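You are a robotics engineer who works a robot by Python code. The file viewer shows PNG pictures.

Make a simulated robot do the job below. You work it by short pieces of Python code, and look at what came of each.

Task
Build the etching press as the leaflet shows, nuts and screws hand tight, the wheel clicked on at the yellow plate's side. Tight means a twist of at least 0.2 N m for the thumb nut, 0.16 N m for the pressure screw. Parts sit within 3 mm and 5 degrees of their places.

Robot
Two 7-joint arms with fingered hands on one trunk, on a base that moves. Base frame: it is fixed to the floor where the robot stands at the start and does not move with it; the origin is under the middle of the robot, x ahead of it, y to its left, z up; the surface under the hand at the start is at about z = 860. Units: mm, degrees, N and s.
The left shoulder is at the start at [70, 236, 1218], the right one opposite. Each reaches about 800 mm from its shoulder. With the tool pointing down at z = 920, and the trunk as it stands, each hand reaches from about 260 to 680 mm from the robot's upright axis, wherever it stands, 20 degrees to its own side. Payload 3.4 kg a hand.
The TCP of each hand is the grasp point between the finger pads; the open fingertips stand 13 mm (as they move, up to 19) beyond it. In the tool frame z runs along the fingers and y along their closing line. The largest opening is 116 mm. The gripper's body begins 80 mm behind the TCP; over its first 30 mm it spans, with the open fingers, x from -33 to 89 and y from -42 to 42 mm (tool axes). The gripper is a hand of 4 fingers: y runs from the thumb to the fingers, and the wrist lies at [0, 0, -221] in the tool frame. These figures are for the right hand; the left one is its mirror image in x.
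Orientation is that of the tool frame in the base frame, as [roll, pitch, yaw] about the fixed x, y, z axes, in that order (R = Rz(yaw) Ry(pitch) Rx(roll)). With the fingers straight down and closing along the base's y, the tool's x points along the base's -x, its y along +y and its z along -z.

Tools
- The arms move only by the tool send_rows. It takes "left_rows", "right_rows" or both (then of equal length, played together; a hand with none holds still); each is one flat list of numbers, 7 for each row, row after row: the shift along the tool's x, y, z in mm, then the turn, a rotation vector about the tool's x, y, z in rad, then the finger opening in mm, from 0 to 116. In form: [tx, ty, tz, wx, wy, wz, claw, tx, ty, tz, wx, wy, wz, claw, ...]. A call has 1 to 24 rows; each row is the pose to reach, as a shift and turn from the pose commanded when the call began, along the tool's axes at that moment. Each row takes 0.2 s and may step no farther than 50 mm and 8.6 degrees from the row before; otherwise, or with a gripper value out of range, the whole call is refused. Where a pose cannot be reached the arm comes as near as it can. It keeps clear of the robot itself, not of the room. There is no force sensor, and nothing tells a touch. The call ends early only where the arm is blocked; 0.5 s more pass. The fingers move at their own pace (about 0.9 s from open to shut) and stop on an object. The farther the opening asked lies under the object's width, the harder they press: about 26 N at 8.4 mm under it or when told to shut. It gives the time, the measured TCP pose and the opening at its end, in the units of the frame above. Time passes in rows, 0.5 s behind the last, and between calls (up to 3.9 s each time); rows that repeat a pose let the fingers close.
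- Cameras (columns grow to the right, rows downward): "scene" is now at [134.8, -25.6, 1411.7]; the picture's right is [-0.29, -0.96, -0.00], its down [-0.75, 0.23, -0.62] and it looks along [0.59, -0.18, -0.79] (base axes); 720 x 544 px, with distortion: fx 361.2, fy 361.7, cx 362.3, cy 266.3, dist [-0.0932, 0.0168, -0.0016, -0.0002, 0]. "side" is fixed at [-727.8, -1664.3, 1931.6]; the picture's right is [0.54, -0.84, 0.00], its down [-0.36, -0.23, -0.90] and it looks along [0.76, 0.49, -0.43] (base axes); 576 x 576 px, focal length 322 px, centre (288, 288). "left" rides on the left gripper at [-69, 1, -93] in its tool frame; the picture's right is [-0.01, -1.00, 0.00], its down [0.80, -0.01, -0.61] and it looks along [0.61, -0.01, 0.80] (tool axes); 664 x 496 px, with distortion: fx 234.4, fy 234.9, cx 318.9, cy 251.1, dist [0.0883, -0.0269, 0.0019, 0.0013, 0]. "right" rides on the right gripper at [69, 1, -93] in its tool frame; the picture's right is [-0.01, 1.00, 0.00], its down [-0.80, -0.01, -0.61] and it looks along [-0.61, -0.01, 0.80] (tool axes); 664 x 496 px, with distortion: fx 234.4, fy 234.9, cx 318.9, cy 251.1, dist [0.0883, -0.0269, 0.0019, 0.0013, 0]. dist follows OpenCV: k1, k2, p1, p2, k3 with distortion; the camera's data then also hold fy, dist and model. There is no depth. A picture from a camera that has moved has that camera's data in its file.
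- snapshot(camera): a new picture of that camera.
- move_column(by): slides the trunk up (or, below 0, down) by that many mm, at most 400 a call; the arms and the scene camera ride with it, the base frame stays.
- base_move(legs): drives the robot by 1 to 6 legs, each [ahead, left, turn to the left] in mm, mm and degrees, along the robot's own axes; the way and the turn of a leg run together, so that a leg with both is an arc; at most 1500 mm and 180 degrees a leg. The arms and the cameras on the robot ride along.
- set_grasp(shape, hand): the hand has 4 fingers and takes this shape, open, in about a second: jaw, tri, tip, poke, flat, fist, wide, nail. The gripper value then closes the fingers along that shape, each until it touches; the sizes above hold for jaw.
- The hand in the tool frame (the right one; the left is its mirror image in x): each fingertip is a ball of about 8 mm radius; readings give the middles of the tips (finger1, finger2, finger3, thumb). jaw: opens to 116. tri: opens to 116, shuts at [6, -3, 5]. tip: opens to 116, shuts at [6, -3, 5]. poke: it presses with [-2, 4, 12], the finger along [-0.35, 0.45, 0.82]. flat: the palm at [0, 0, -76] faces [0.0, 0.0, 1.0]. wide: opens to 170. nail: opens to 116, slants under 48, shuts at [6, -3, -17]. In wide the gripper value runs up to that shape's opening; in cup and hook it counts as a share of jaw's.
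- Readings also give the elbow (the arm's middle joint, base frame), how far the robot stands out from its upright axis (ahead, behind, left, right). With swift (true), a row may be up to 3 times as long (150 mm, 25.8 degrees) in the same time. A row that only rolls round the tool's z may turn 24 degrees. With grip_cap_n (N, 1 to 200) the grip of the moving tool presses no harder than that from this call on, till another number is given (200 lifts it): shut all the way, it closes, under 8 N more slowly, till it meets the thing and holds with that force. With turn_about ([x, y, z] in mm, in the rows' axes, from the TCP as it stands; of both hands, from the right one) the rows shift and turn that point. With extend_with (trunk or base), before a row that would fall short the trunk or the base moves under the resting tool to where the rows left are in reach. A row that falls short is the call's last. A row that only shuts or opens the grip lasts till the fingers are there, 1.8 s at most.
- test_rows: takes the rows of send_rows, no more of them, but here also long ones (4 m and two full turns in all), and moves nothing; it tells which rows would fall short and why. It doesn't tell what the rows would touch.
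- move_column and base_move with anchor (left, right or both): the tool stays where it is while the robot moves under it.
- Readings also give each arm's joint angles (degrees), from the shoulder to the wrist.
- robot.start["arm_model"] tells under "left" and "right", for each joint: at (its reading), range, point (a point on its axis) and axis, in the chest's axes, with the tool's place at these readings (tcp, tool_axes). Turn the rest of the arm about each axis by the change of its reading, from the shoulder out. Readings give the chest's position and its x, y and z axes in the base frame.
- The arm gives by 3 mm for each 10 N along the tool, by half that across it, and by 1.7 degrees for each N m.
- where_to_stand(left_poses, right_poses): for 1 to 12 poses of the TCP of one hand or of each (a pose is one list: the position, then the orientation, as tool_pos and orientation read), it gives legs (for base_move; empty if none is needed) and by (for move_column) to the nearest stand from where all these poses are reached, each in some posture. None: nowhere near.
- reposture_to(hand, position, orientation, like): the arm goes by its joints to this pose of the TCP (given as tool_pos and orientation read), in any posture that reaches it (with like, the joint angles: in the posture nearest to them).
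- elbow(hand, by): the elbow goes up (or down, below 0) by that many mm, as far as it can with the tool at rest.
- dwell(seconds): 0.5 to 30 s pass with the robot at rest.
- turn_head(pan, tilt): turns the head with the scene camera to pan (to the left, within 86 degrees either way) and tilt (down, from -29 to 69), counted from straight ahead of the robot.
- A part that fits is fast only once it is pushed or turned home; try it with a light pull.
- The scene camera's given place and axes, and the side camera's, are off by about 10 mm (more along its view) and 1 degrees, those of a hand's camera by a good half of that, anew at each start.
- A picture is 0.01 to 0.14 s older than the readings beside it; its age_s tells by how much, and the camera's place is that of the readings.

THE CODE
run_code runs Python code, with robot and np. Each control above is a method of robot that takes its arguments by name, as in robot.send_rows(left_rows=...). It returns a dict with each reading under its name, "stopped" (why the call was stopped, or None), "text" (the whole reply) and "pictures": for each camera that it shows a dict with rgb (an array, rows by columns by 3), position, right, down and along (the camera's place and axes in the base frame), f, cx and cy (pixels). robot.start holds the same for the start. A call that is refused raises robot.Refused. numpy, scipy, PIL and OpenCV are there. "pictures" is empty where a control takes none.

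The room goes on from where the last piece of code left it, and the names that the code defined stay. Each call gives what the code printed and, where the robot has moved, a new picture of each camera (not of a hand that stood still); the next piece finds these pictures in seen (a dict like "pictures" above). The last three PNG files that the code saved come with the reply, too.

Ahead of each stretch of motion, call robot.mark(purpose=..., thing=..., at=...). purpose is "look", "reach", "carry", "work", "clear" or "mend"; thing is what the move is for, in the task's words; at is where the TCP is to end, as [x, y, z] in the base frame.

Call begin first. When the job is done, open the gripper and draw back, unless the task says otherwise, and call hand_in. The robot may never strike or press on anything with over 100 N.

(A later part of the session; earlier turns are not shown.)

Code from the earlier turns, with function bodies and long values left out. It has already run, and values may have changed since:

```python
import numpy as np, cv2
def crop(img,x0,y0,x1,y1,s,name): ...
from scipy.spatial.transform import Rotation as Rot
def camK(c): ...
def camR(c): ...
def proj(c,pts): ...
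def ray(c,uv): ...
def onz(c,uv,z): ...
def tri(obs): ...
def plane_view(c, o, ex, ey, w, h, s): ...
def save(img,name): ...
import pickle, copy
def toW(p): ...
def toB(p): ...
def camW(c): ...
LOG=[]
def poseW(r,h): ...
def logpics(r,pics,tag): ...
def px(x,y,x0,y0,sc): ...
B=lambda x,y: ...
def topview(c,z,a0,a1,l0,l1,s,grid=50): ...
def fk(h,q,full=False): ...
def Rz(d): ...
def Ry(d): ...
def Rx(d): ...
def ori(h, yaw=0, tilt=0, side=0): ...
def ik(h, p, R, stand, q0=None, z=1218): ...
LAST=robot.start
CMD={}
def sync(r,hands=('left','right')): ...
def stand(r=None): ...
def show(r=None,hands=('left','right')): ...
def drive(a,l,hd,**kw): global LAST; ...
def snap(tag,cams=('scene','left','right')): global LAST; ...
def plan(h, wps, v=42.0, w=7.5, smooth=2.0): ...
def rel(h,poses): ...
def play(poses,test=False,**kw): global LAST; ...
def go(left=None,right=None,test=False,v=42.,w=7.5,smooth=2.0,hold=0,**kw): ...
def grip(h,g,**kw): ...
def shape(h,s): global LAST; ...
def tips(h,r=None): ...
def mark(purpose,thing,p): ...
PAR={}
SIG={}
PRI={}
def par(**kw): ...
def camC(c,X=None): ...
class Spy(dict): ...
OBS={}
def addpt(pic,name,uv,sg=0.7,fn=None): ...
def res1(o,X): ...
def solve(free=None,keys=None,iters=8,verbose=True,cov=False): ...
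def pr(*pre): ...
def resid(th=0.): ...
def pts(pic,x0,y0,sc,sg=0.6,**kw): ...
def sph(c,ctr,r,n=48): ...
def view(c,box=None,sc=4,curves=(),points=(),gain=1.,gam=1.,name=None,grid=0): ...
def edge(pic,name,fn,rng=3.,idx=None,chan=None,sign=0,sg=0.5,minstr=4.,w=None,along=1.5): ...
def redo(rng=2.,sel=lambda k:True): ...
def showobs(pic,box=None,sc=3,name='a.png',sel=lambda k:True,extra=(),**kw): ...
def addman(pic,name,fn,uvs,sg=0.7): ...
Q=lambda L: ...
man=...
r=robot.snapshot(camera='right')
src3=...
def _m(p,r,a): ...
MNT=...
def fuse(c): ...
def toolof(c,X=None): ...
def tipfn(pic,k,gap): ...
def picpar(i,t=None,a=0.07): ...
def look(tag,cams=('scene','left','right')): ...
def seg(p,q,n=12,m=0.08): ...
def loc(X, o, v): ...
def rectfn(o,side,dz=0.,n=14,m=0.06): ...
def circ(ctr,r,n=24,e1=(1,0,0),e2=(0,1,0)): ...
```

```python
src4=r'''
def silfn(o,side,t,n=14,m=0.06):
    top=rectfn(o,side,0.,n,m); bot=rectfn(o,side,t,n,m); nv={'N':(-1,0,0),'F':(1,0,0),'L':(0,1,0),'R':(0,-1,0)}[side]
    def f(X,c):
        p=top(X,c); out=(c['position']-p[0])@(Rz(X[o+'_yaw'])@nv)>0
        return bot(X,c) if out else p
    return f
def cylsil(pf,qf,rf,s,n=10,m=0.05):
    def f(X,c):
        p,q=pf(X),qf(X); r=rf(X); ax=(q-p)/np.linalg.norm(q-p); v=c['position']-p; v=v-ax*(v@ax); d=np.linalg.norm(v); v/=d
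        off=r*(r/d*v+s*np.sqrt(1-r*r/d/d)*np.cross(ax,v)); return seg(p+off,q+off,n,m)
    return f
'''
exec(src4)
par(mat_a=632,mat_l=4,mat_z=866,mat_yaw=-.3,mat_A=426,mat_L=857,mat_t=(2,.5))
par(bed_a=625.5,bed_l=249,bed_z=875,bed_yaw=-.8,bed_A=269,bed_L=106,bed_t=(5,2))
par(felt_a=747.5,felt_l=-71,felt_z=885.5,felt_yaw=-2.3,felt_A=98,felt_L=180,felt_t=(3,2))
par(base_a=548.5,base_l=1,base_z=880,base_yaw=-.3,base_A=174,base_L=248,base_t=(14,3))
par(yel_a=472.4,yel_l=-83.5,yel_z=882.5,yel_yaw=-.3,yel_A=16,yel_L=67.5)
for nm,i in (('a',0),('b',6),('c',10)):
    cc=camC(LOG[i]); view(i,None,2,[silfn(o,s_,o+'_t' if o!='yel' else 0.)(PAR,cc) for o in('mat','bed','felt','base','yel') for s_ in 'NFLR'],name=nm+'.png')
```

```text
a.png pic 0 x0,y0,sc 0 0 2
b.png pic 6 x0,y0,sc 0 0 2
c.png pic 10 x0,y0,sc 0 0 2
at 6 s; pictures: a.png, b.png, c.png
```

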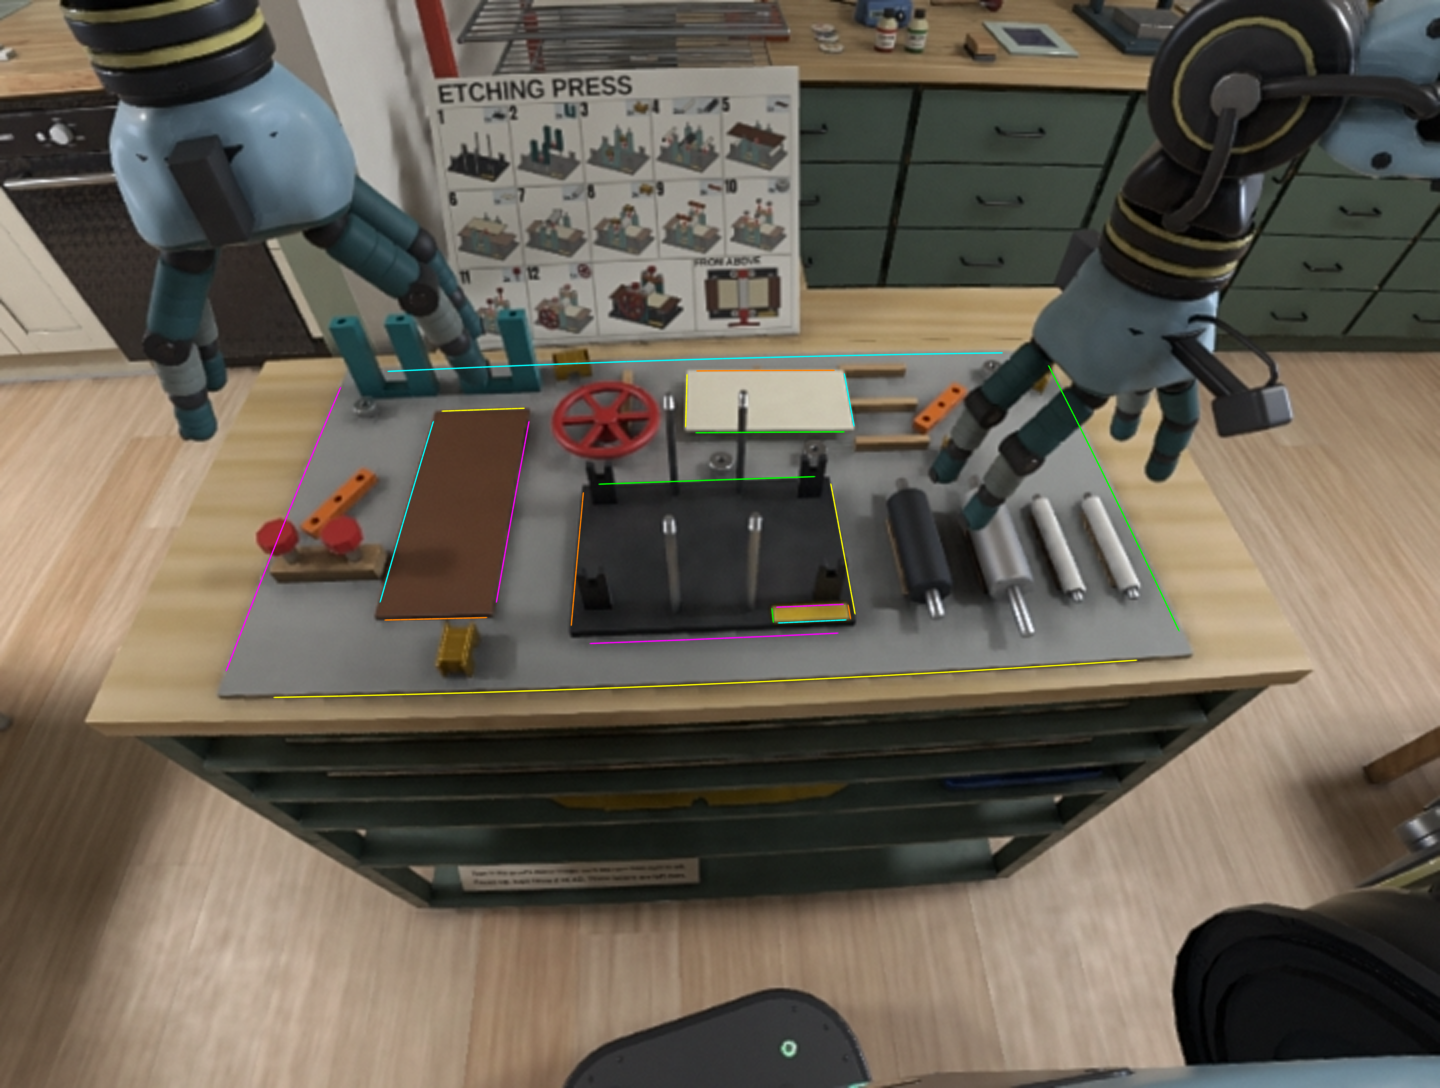

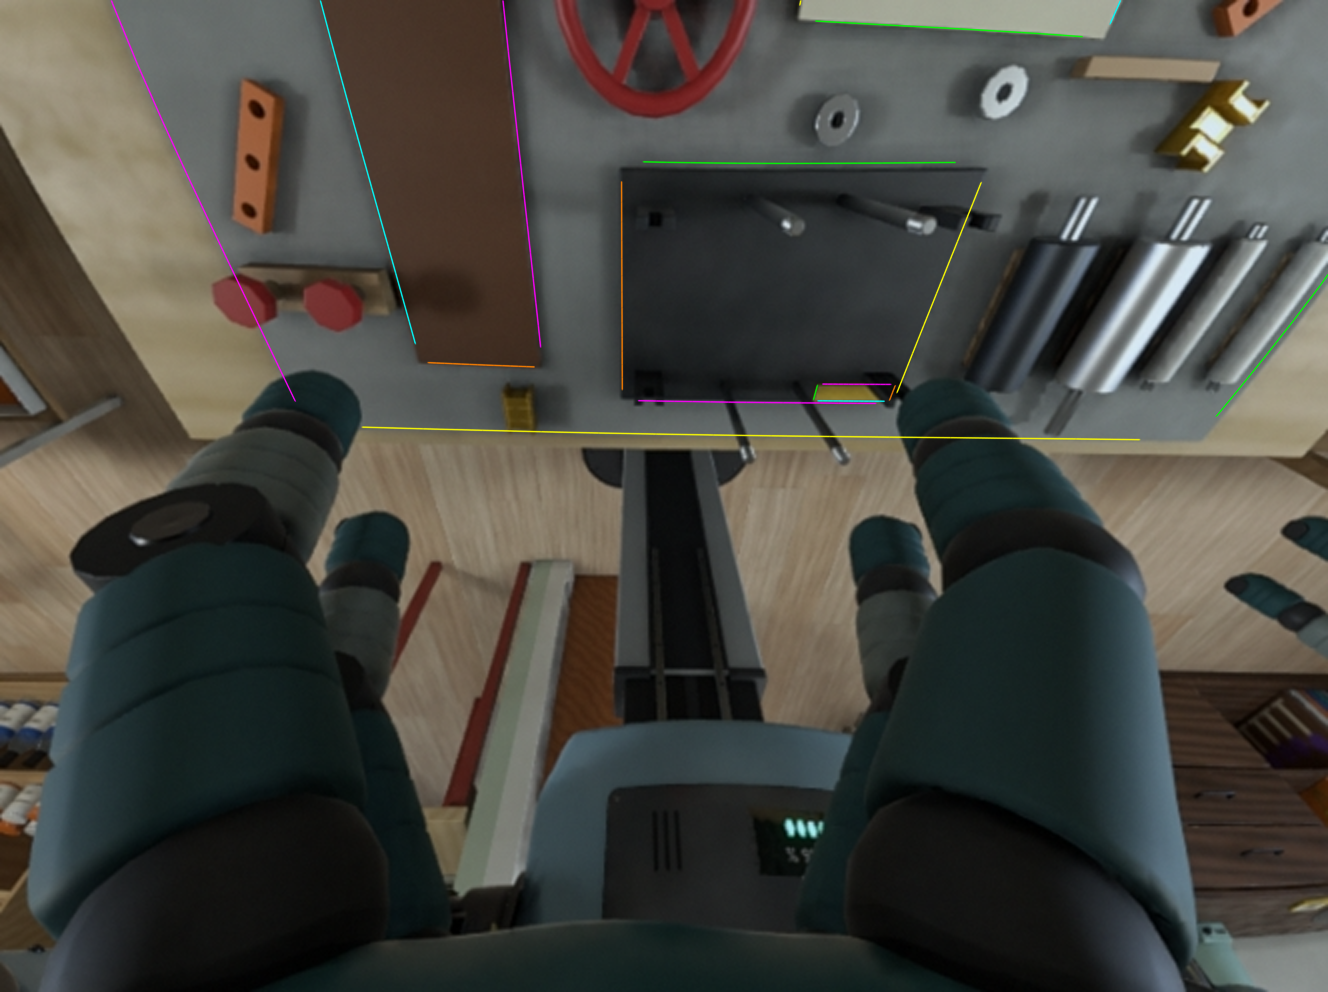

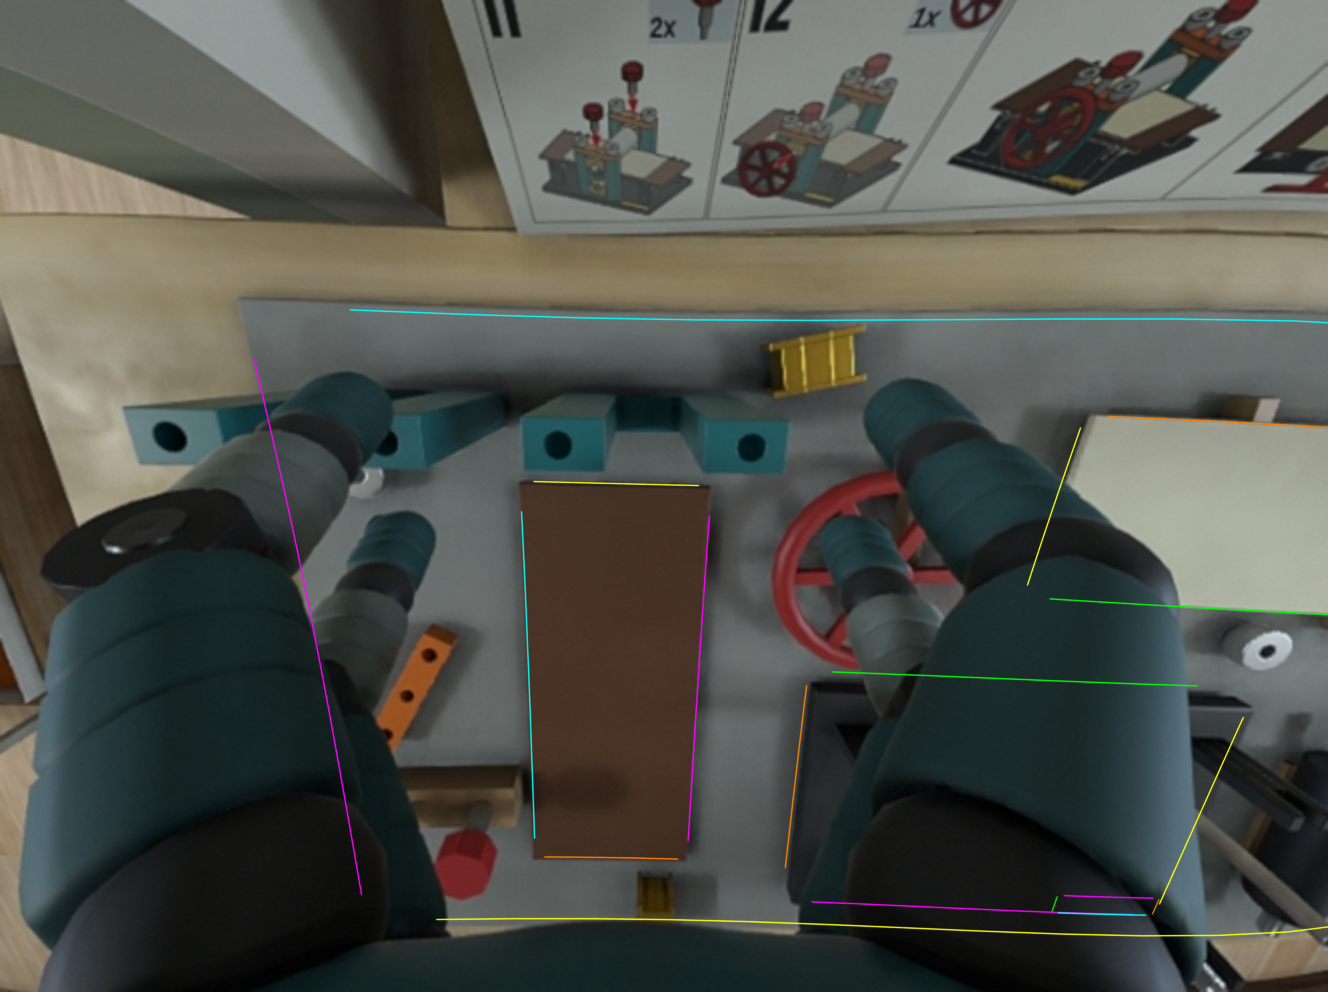

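```python
PAR['base_t']=9;PRI['base_t']=9;PAR['base_A']=171;PAR['mat_A']=429;PAR['mat_a']=634
vis={0:dict(mat='NFLR',bed='NFLR',felt='NFLR',base='NFLR',yel='NFLR'),
4:dict(mat='NFLR',bed='NFLR',felt='NFLR',base='NFLR',yel='NFLR'),
8:dict(mat='NFLR',bed='NFLR',felt='NFLR',base='NFLR',yel='NFLR'),
1:dict(mat='NFR',bed='N',felt='NFLR',base='NFR',yel='NFLR'),
5:dict(mat='NFR',felt='NFR',base='NFLR',yel='NFLR'),
2:dict(mat='NLR',bed='NLR',base='NLR'),
6:dict(mat='NLR',bed='NLR',felt='N',base='NFLR',yel='NFL'),
10:dict(mat='F',bed='NFLR',felt='NF',base='L')}
def tealmask(pic):
    im=cv2.GaussianBlur(LOG[pic]['rgb'],(0,0),1).astype(float)
    m=((im[...,1]+im[...,2])/2-im[...,0]>0.22*im.mean(2)+3).astype(np.uint8)
    return cv2.dilate(m,np.ones((9,9),np.uint8))
def visidx(pic,fn,mask):
    cc=camC(LOG[pic]); uv=proj(cc,fn(PAR,cc)).round().astype(int); H,W=mask.shape
    return [i for i,(u,v) in enumerate(uv) if 0<=u<W and 0<=v<H and not mask[v,u]]
def plates(pic,d,rng=3):
    mk=tealmask(pic)
    for o,ss in d.items():
        for s_ in ss:
            fn=silfn(o,s_,o+'_t' if o!='yel' else 0.,n=24 if o=='mat' else 14 if o!='yel' else 6,m=.06 if o!='yel' else .2)
            edge(pic,o+s_,fn,rng,idx=visidx(pic,fn,mk),sg=.45)
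for k in list(OBS):
    if k[1][:3] in('mat','bed') or k[1][:2]=='fe' or k[1][0]=='y': OBS[k]['sg']=3
for i,d in vis.items(): plates(i,d,4)
solve()
for k in list(OBS):
    if OBS[k]['n'] is None and OBS[k]['sg']==3: del OBS[k]
redo(2.);solve();redo(1.5);solve()
pr('scene','left','right','tip','mat_','bed_','felt_','base_','yel_','F1L','F2L','F2R','rodFL','rodFR','rodNR'); resid(0.7)
```

```text
rms px 0.779 n 193
rms px 0.405 n 145
rms px 0.333 n 145
scene 0=-7.20(1.00) 1=-11.89(1.19) 2=-2.90(0.97) 3=-0.18(0.10) 4=0.78(0.09) 5=0.08(0.07)
left 0=1.84(0.22) 1=0.16(0.48) 2=4.76(0.67) 3=0.14(0.10) 4=0.19(0.08) 5=-0.11(0.06)
right 0=-4.42(0.33) 1=-1.59(0.54) 2=-12.95(0.74) 3=-0.35(0.10) 4=0.03(0.10) 5=-0.38(0.08)
tip r=7.54(0.24) y=0.41(0.25) z=0.20(0.67)
mat_ a=634.32(0.49) l=0.34(0.56) z=869.96(1.22) yaw=-0.23(0.07) A=427.88(0.73) L=857.29(1.50) t=2.11(0.47)
bed_ a=625.97(0.54) l=249.20(0.49) z=875.07(1.15) yaw=-0.96(0.12) A=269.98(0.70) L=105.77(0.40) t=5.05(1.02)
felt_ a=748.40(0.55) l=-72.06(0.50) z=887.70(1.20) yaw=-2.44(0.17) A=97.67(0.52) L=180.64(0.48) t=1.92(0.69)
base_ a=549.29(0.46) l=0.64(0.40) z=882.13(1.12) yaw=-0.21(0.11) A=169.62(0.48) L=249.15(0.51) t=9.76(0.93)
yel_ a=473.40(0.47) l=-84.20(0.43) z=883.80(1.04) yaw=-0.11(0.48) A=15.83(0.24) L=67.00(0.26)
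F1L a=801.14(0.70) l=381.55(1.04) z=971.63(1.31)
F2L a=800.46(0.67) l=261.50(0.64) z=971.29(1.59)
F2R a=800.26(0.64) l=197.08(0.58) z=971.07(1.29)
rodFL a=617.62(0.61) l=32.22(0.67) z=1010.80(1.53)
rodFR a=617.30(0.61) l=-31.66(0.77) z=1011.75(1.49)
rodNR a=481.18(0.83) l=-30.67(0.76) z=1011.06(1.38)
(1, 'bedN') 14 [1.31 0.57]
(2, 'bedL') 2 [-1.21  0.37]
at 6 s; pictures: none, as the robot has not moved
```

```python
src5=r'''
def oR(X,o): return Rz(X[o+'_yaw'])@Ry(X.get(o+'_ry',0.))@Rx(X.get(o+'_rx',0.))
def loc(X,o,v): return np.array([X[o+'_a'],X[o+'_l'],X[o+'_z']])+np.array(v,float)@oR(X,o).T
def lseg(o,f,n=8,m=.15):
    def g(X,c):
        p,q=f(X); return seg(loc(X,o,p),loc(X,o,q),n,m)
    return g
def frame_feats(o):
    # origin: middle of the top; x thickness, y width
    F={}
    for sy,sn in((1,'L'),(-1,'R')):
        F['hole'+sn]=lambda X,c,sy=sy: loc(X,o,circ(np.array([0,sy*X['fr_h'],0]),X['fr_r'],16))
        F['topO'+sn]=lseg(o,lambda X,sy=sy:([-X['fr_T']/2,sy*X['fr_W']/2,0],[X['fr_T']/2,sy*X['fr_W']/2,0]),6,.2)
        F['topI'+sn]=lseg(o,lambda X,sy=sy:([-X['fr_T']/2,sy*X['fr_w']/2,0],[X['fr_T']/2,sy*X['fr_w']/2,0]),6,.2)
        for sx,xn in((1,'F'),(-1,'N')):
            F['top'+xn+sn]=lseg(o,lambda X,sy=sy,sx=sx:([sx*X['fr_T']/2,sy*X['fr_W']/2,0],[sx*X['fr_T']/2,sy*X['fr_w']/2,0]),6,.15)
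            F['vO'+xn+sn]=lseg(o,lambda X,sy=sy,sx=sx:([sx*X['fr_T']/2,sy*X['fr_W']/2,0],[sx*X['fr_T']/2,sy*X['fr_W']/2,-X['fr_H']]),14,.06)
            F['vI'+xn+sn]=lseg(o,lambda X,sy=sy,sx=sx:([sx*X['fr_T']/2,sy*X['fr_w']/2,0],[sx*X['fr_T']/2,sy*X['fr_w']/2,-X['fr_D']]),12,.06)
    for sx,xn in((1,'F'),(-1,'N')):
        F['bot'+xn]=lseg(o,lambda X,sx=sx:([sx*X['fr_T']/2,X['fr_W']/2,-X['fr_H']],[sx*X['fr_T']/2,-X['fr_W']/2,-X['fr_H']]),12,.08)
        F['sill'+xn]=lseg(o,lambda X,sx=sx:([sx*X['fr_T']/2,X['fr_w']/2,-X['fr_D']],[sx*X['fr_T']/2,-X['fr_w']/2,-X['fr_D']]),8,.15)
    return F
def use(pic,o,F,names,rng=3,**kw):
    for n in names.split(): edge(pic,o+'.'+n,F[n],rng,**kw)
def draw(pic,F,box=None,sc=3,name='a.png',names=None,**kw):
    cc=camC(LOG[pic]); Fs=F if isinstance(F,list) else [F]
    return view(pic,box,sc,[f(PAR,cc) for F in Fs for n,f in F.items() if names is None or n in names.split()],name=name,**kw)
def around(pic,p,r):
    uv=proj(camC(LOG[pic]),p); lo=uv.min(0)-r; hi=uv.max(0)+r; return (lo[0],lo[1],hi[0],hi[1])
'''
exec(src5)
par(fr_W=89,fr_w=33,fr_T=18,fr_H=101,fr_D=88,fr_h=32.1,fr_r=4.6)
par(fA_a=800.4,fA_l=229.3,fA_z=971.2,fA_yaw=-.2,fB_a=801,fB_l=349.4,fB_z=971.2,fB_yaw=-.2)
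FA=frame_feats('fA');FB=frame_feats('fB')
draw(10,[FA,FB],(50,170,420,260),3.8,'a.png');draw(8,[FA,FB],(50,200,220,295),8,'b.png');
```

```text
a.png pic 10 x0,y0,sc 50 170 3.8
b.png pic 8 x0,y0,sc 50 200 8
at 6 s; pictures: a.png, b.png
```

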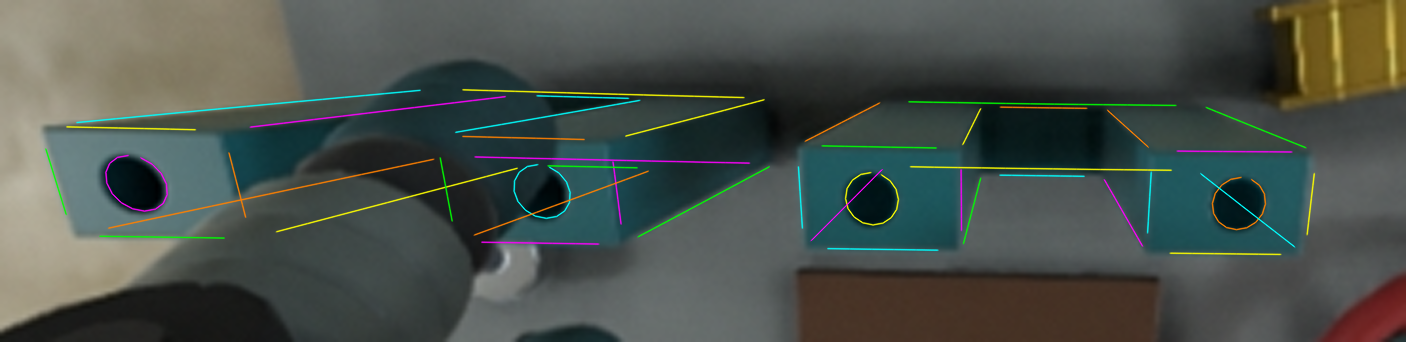

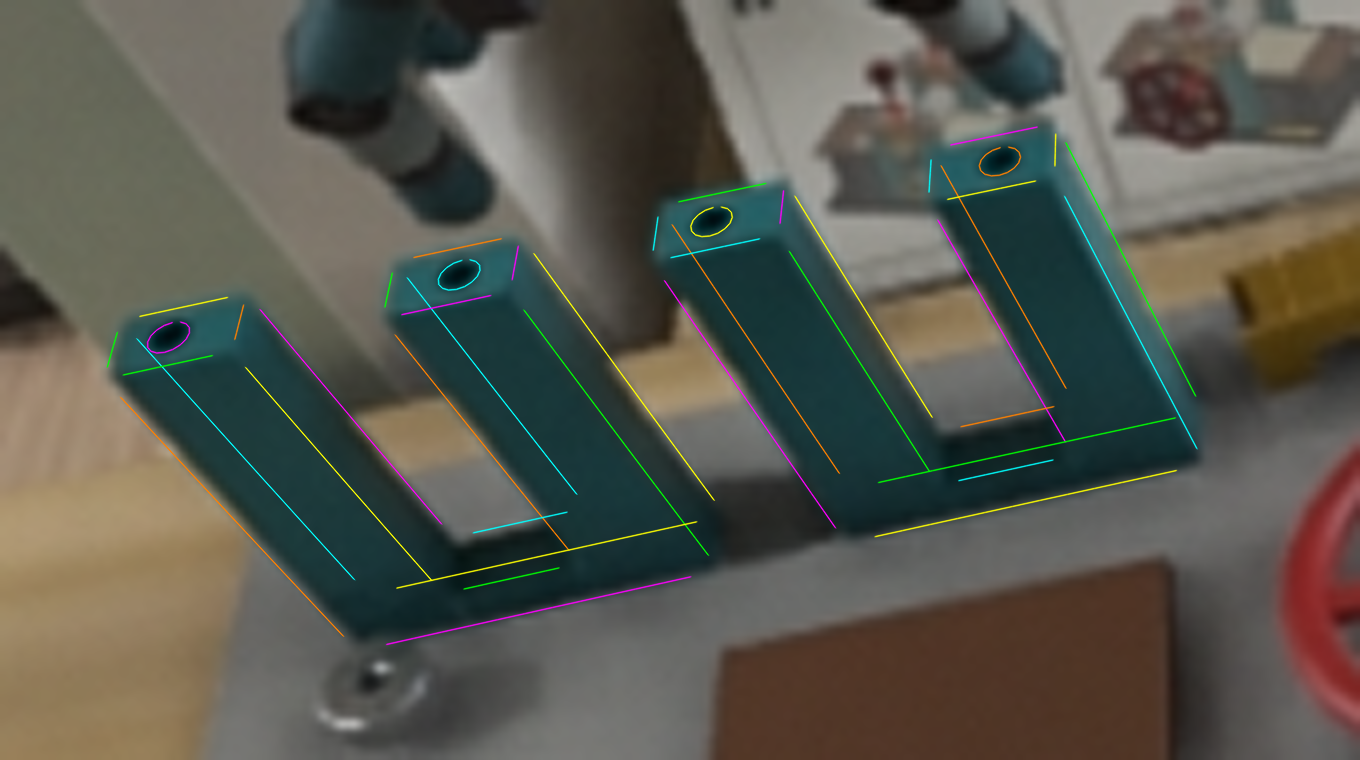

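```python
use(10,'fA',FA,'holeL holeR topOL topOR topNL topNR topFL topFR vINL vINR sillN',2.5)
use(10,'fB',FB,'holeL topOL topNL topFL vONR',2.5)
for i in (8,4):
    use(i,'fA',FA,'holeL holeR botN vONL vOFR sillF vINR vIFL topFL',2.)
    use(i,'fB',FB,'holeL holeR botN vONL vOFR sillF vINR vIFL topFL topFR',2.)
use(0,'fB',FB,'holeL holeR botN vONL vOFR sillF topFL',2.);use(0,'fA',FA,'holeR botN vOFR',2.)
for k in list(OBS):
    if k[1] in('F1L','F1R','F2L','F2R'): del OBS[k]
solve();redo(1.5);solve()
pr('scene','left','right','mat_','fr_','fA','fB','rodFL','rodFR','rodNR'); resid(.6)
```

```text
rms px 0.348 n 148
rms px 0.322 n 148
scene 0=-6.88(0.96) 1=-11.68(1.15) 2=-2.93(0.96) 3=-0.16(0.09) 4=0.75(0.08) 5=0.06(0.07)
left 0=1.82(0.21) 1=0.12(0.48) 2=4.73(0.67) 3=0.11(0.08) 4=0.20(0.08) 5=-0.12(0.06)
right 0=-4.46(0.32) 1=-1.60(0.53) 2=-12.99(0.73) 3=-0.37(0.10) 4=0.05(0.10) 5=-0.39(0.08)
mat_ a=634.22(0.46) l=0.45(0.53) z=870.21(1.13) yaw=-0.20(0.07) A=427.86(0.66) L=856.99(1.39) t=2.11(0.47)
fr_ W=86.95(0.28) w=33.47(0.30) T=17.37(0.15) H=101.28(0.44) D=89.95(0.44) h=32.01(0.16) r=4.44(0.10)
fA a=800.26(0.52) l=229.51(0.45) z=971.85(0.96) yaw=-0.26(0.16)
fB a=800.69(0.58) l=349.44(0.59) z=971.66(0.97) yaw=-0.23(0.22)
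rodFL a=617.59(0.61) l=32.26(0.67) z=1010.81(1.52)
rodFR a=617.29(0.61) l=-31.65(0.77) z=1011.75(1.48)
rodNR a=481.12(0.83) l=-30.72(0.76) z=1011.10(1.36)
(8, 'bedR') 14 [0.63 0.83]
(1, 'bedN') 14 [1.31 0.57]
(2, 'bedL') 2 [-1.28  0.38]
(2, 'baseR') 9 [-0.66  0.48]
at 6 s; pictures: none, as the robot has not moved
```

```python
def resync(pic):
    h=LOG[pic]['name']; p,R=toolof(pic); print('resync',h,(p-CMD[h][0]).round(2),Rot.from_matrix(R@CMD[h][1].T).as_rotvec(degrees=True).round(2)); CMD[h][0]=p;CMD[h][1]=R
resync(10)
RF=ori('left',179.75,-20); PIN=np.array([-18.7,0,5])
pg=np.array([800.3,229.5,961.])-RF@PIN
mark('reach','side frame',pg)
r=go(left=[(pg+[0,0,35],RF,102),(pg,RF,102,20)]); show(hands=['left']); print(tips('left'))
I=look('atframeA',['left'])
draw(I['left'],[FA,FB],None,2,'a.png');
```

```text
resync left [ 2.11 -0.87 -0.24] [0.02 0.08 0.05]
left pos [779.9 230.9 959. ] z [ 0.34  0.   -0.94] y [0.01 1.   0.  ] gap 101.4 | vs cmd [-1.1  1.4 -0.3] [ 0.19  0.2  -0.18] q [86, 31, -93, 66, -104, 68, -52]
t 7.7 stand [119.7  35.1   0.3] chest z 1219.0 stopped None
[[800.1  289.38 960.99]
 [764.21 289.99 948.81]
 [764.48 172.49 947.57]
 [798.4  171.78 961.38]]
atframeA {'left': 12}
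a.png pic 12 x0,y0,sc 0 0 2
at 8 s; pictures: scene, left, side, a.png
```

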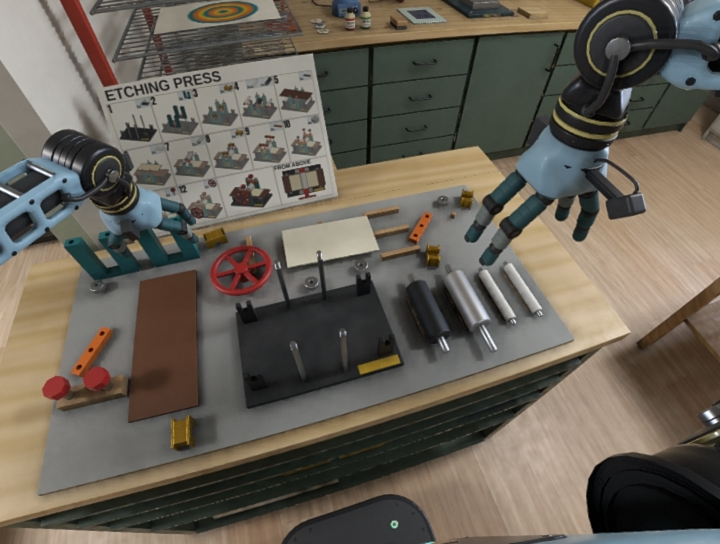

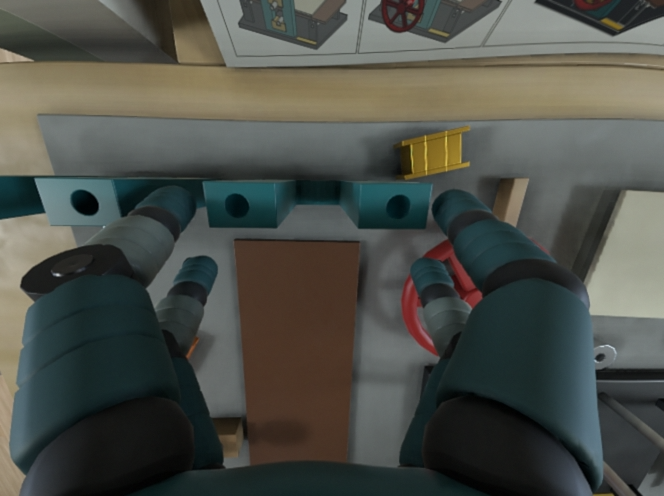

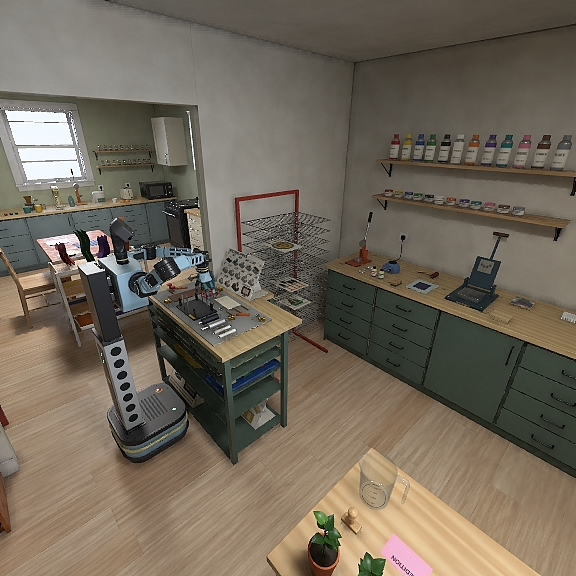

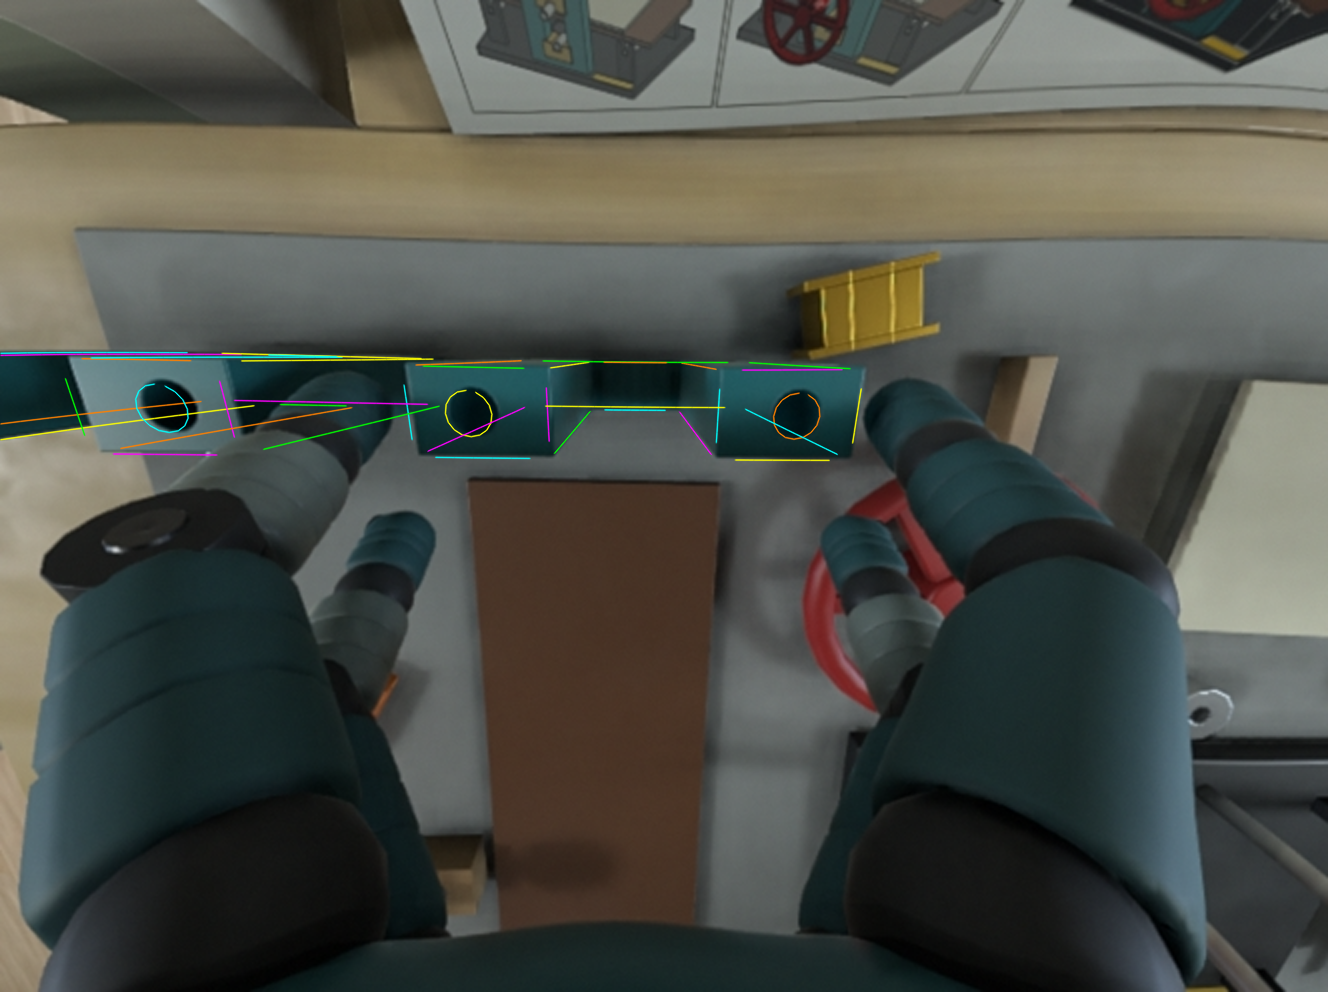

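```python
use(12,'fA',FA,'holeL holeR topOL topNL topNR vINL vINR sillN',4)
use(12,'fB',FB,'holeR',4); plates(12,dict(mat='F',bed='FLR',felt='F'),4)
solve();redo(1.5,lambda k:k[0]==12);solve()
pr('left','fr_','fA','fB','p12')
p,R=toolof(12); print(p+R@PIN, p-CMD['left'][0])
```

```text
rms px 0.331 n 154
rms px 0.324 n 154
left 0=1.79(0.20) 1=0.13(0.46) 2=4.79(0.66) 3=0.14(0.07) 4=0.21(0.07) 5=-0.10(0.05)
fr_ W=87.10(0.24) w=33.43(0.23) T=17.39(0.13) H=101.31(0.44) D=90.00(0.43) h=31.93(0.11) r=4.61(0.06)
fA a=800.47(0.43) l=229.39(0.36) z=971.39(0.90) yaw=-0.26(0.11)
fB a=800.98(0.48) l=349.29(0.49) z=971.15(0.91) yaw=-0.18(0.18)
p12 0=-0.29(0.36) 1=0.29(0.37) 2=-0.52(0.35) 3=0.04(0.06) 4=-0.01(0.06) 5=-0.01(0.05)
[799.04 230.58 961.2 ] [-1.26  1.13  0.23]
at 8 s; pictures: none, as the robot has not moved
```

```python
resync(12)
pg=np.array([800.5,229.4,961.])-RF@PIN
r=play({'left':[(pg,RF,95),(pg,RF,78),(pg,RF,78),(pg,RF,78)]}); show(hands=['left']); print(r['left_fingertips'])
I=look('gripA',['left'])
draw(I['left'],[FA],(130,150,520,320),3.5,'a.png');
```

```text
resync left [-1.26  1.13  0.23] [ 0.18  0.1  -0.12]
left pos [779.9 230.6 958.1] z [ 0.34 -0.01 -0.94] y [ 0.01  1.   -0.01] gap 76.2 | vs cmd [-1.3  1.1 -1.2] [-0.47  0.   -0.12] q [86, 31, -93, 66, -103, 68, -52]
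t 10.1 stand [119.7  35.1   0.3] chest z 1218.9 stopped None
[[-18.9, 51.1, 4.1], [18.9, 42.4, 5.0], [18.7, -42.1, 5.0], [-19.1, -47.9, 3.8]]
gripA {'left': 13}
a.png pic 13 x0,y0,sc 130 150 3.5
at 10 s; pictures: scene, left, side, a.png
```

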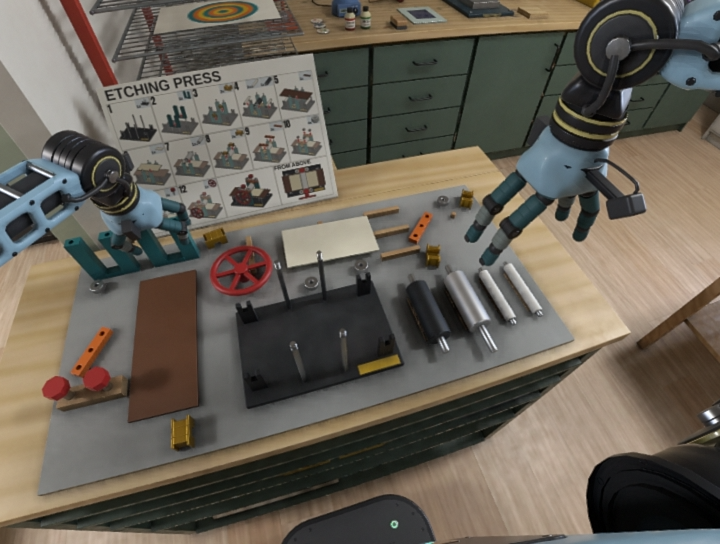

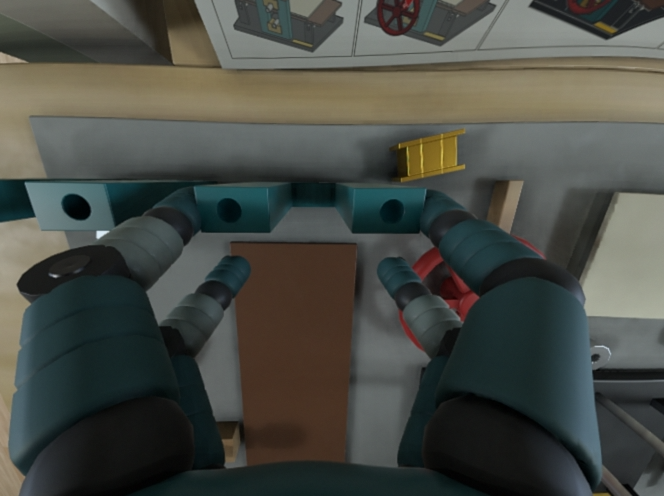

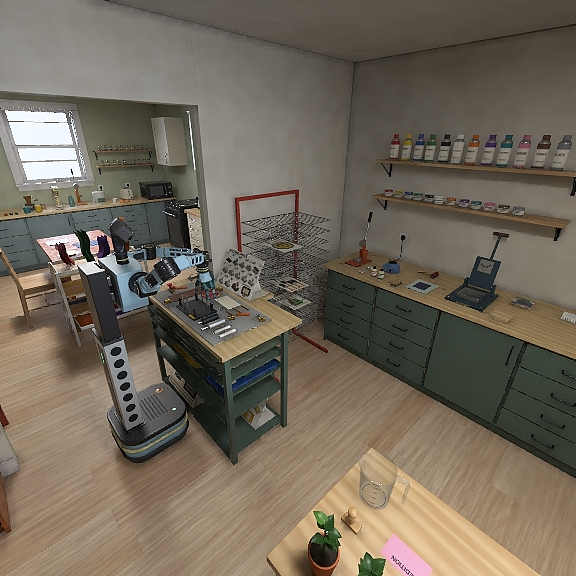

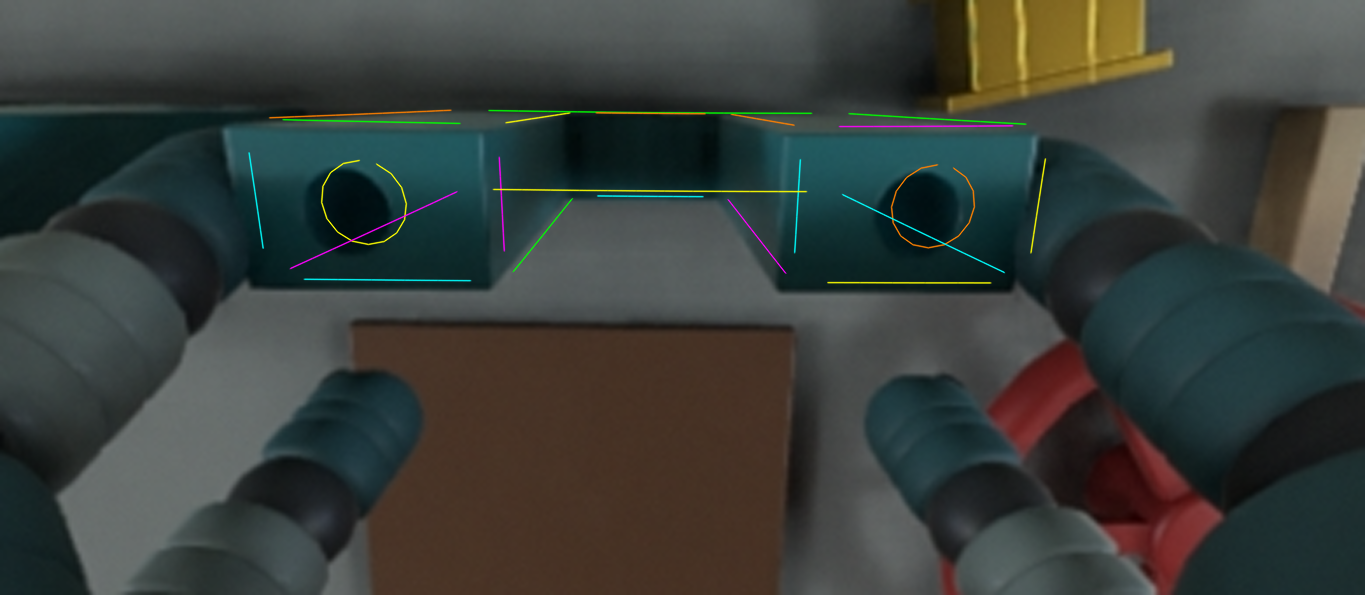

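```python
ph=np.array([617.4-22,-1.5,1011+8+91.])-RF@PIN
mark('carry','side frame',ph)
r=go(left=[(pg+[0,0,40],RF,78,25),(pg+[-30,-20,150],RF,78),(ph+[10,50,12],RF,78),(ph,RF,78,25)],v=38); show(hands=['left']); print(r['left_fingertips'])
I=look('hoverA')
```

```text
left pos [ 575.     0.4 1108.1] z [ 0.34 -0.01 -0.94] y [ 0.01  1.   -0.01] gap 75.3 | vs cmd [-1.1  1.8 -0.2] [-0.28 -0.1  -0.05] q [106, 13, -88, 100, -94, 92, -4]
t 14.3 stand [119.7  35.1   0.3] chest z 1215.6 stopped None
[[-19.3, 51.3, 3.6], [19.1, 43.4, 6.0], [18.9, -43.3, 5.8], [-19.1, -47.9, 3.8]]
hoverA {'scene': 14, 'left': 15, 'right': 16}
at 14 s; pictures: scene, left, side
```

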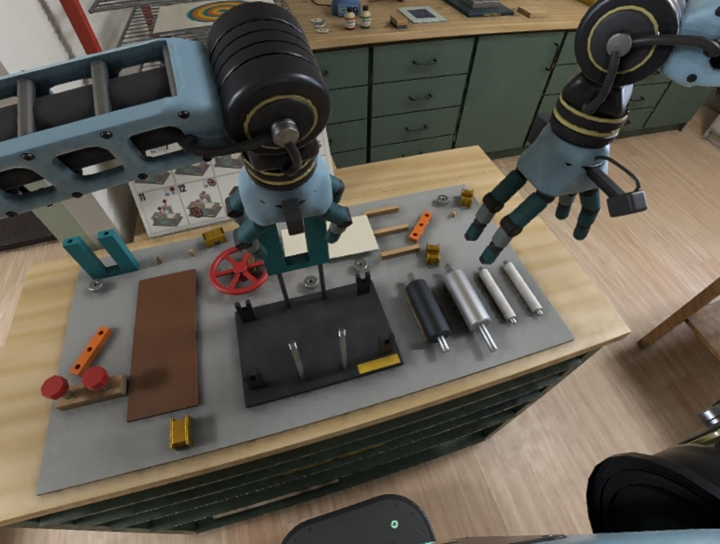

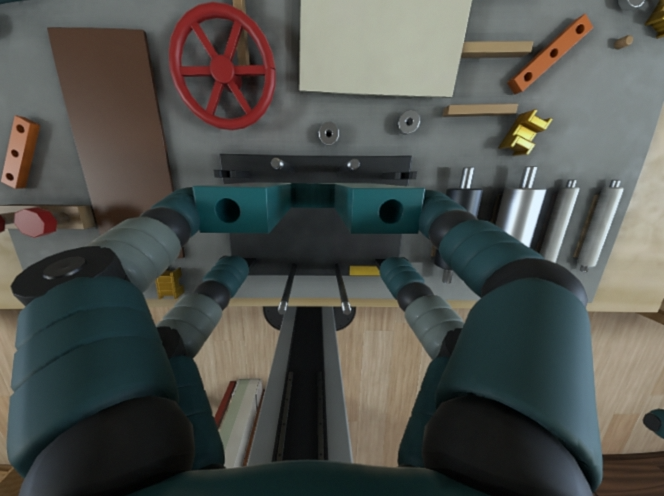

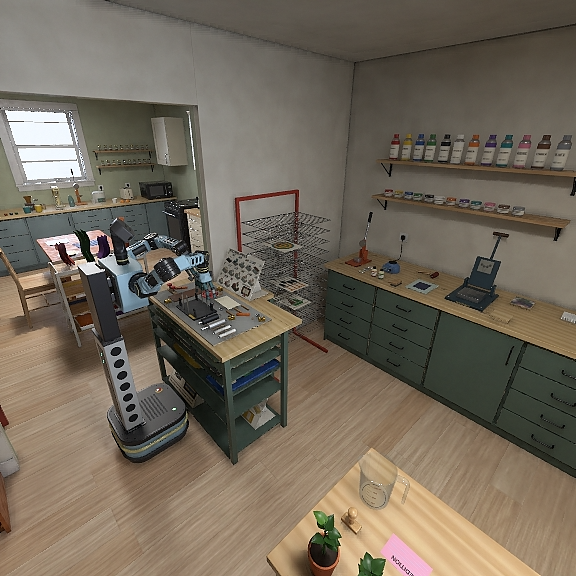

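```python
def rodp(X,sx,sy,z): 
    return np.array([X['rod_a'],X['rod_l'],0])+Rz(X['rod_yaw'])@np.array([sx*X['rod_A']/2,sy*X['rod_L']/2,0])+[0,0,z]
par(rod_a=549.3,rod_l=.7,rod_z=1011,rod_yaw=-.2,rod_A=136,rod_L=64,rod_r=4,rod_rt=4)
RD={}
for sx,xn in((1,'F'),(-1,'N')):
    for sy,yn in((1,'L'),(-1,'R')):
        RD['top'+xn+yn]=lambda X,c,sx=sx,sy=sy:circ(rodp(X,sx,sy,X['rod_z']),X['rod_rt'],16)
        for s_,sn in((1,'a'),(-1,'b')):
            RD['s'+xn+yn+sn]=cylsil(lambda X,sx=sx,sy=sy:rodp(X,sx,sy,X['rod_z']),lambda X,sx=sx,sy=sy:rodp(X,sx,sy,X['base_z']),lambda X:X['rod_r'],s_,16)
p,R=toolof(15); q=p+R@PIN
par(hA_a=q[0]-1,hA_l=q[1]+1,hA_z=q[2]+11,hA_yaw=-.26,hA_rx=0,hA_ry=0); HA=frame_feats('hA')
plates(15,dict(bed='FLR',felt='NLR',base='F',yel='NF'),4); plates(14,dict(mat='NLR',bed='NLR',base='NFLR',yel='NFLR'),3);plates(16,vis[5],3)
use(15,'hA',HA,'holeL holeR topNL topNR',5)
solve(); use(15,'hA',HA,'holeL holeR topNL topNR vINL vINR sillN',3); solve()
pr('hA')
a=view(15,(250,145,380,185),10,gam=.7); b=draw(15,[HA,RD],(180,145,440,245),5,None,gam=.7)
save(np.vstack([a,b]),'a.png')
draw(14,[HA,RD],(240,200,380,400),6,'b.png',gam=.7);draw(16,[HA,RD],(470,110,664,330),5,'c.png',gam=.7);
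```

```text
rms px 0.399 n 178
rms px 0.398 n 178
hA a=593.58(0.42) l=1.27(0.50) z=1122.35(0.95) yaw=-0.18(0.30) rx=0.19(1.45) ry=0.72(1.06)
b.png pic 14 x0,y0,sc 240 200 6
c.png pic 16 x0,y0,sc 470 110 5
at 14 s; pictures: a.png, b.png, c.png
```

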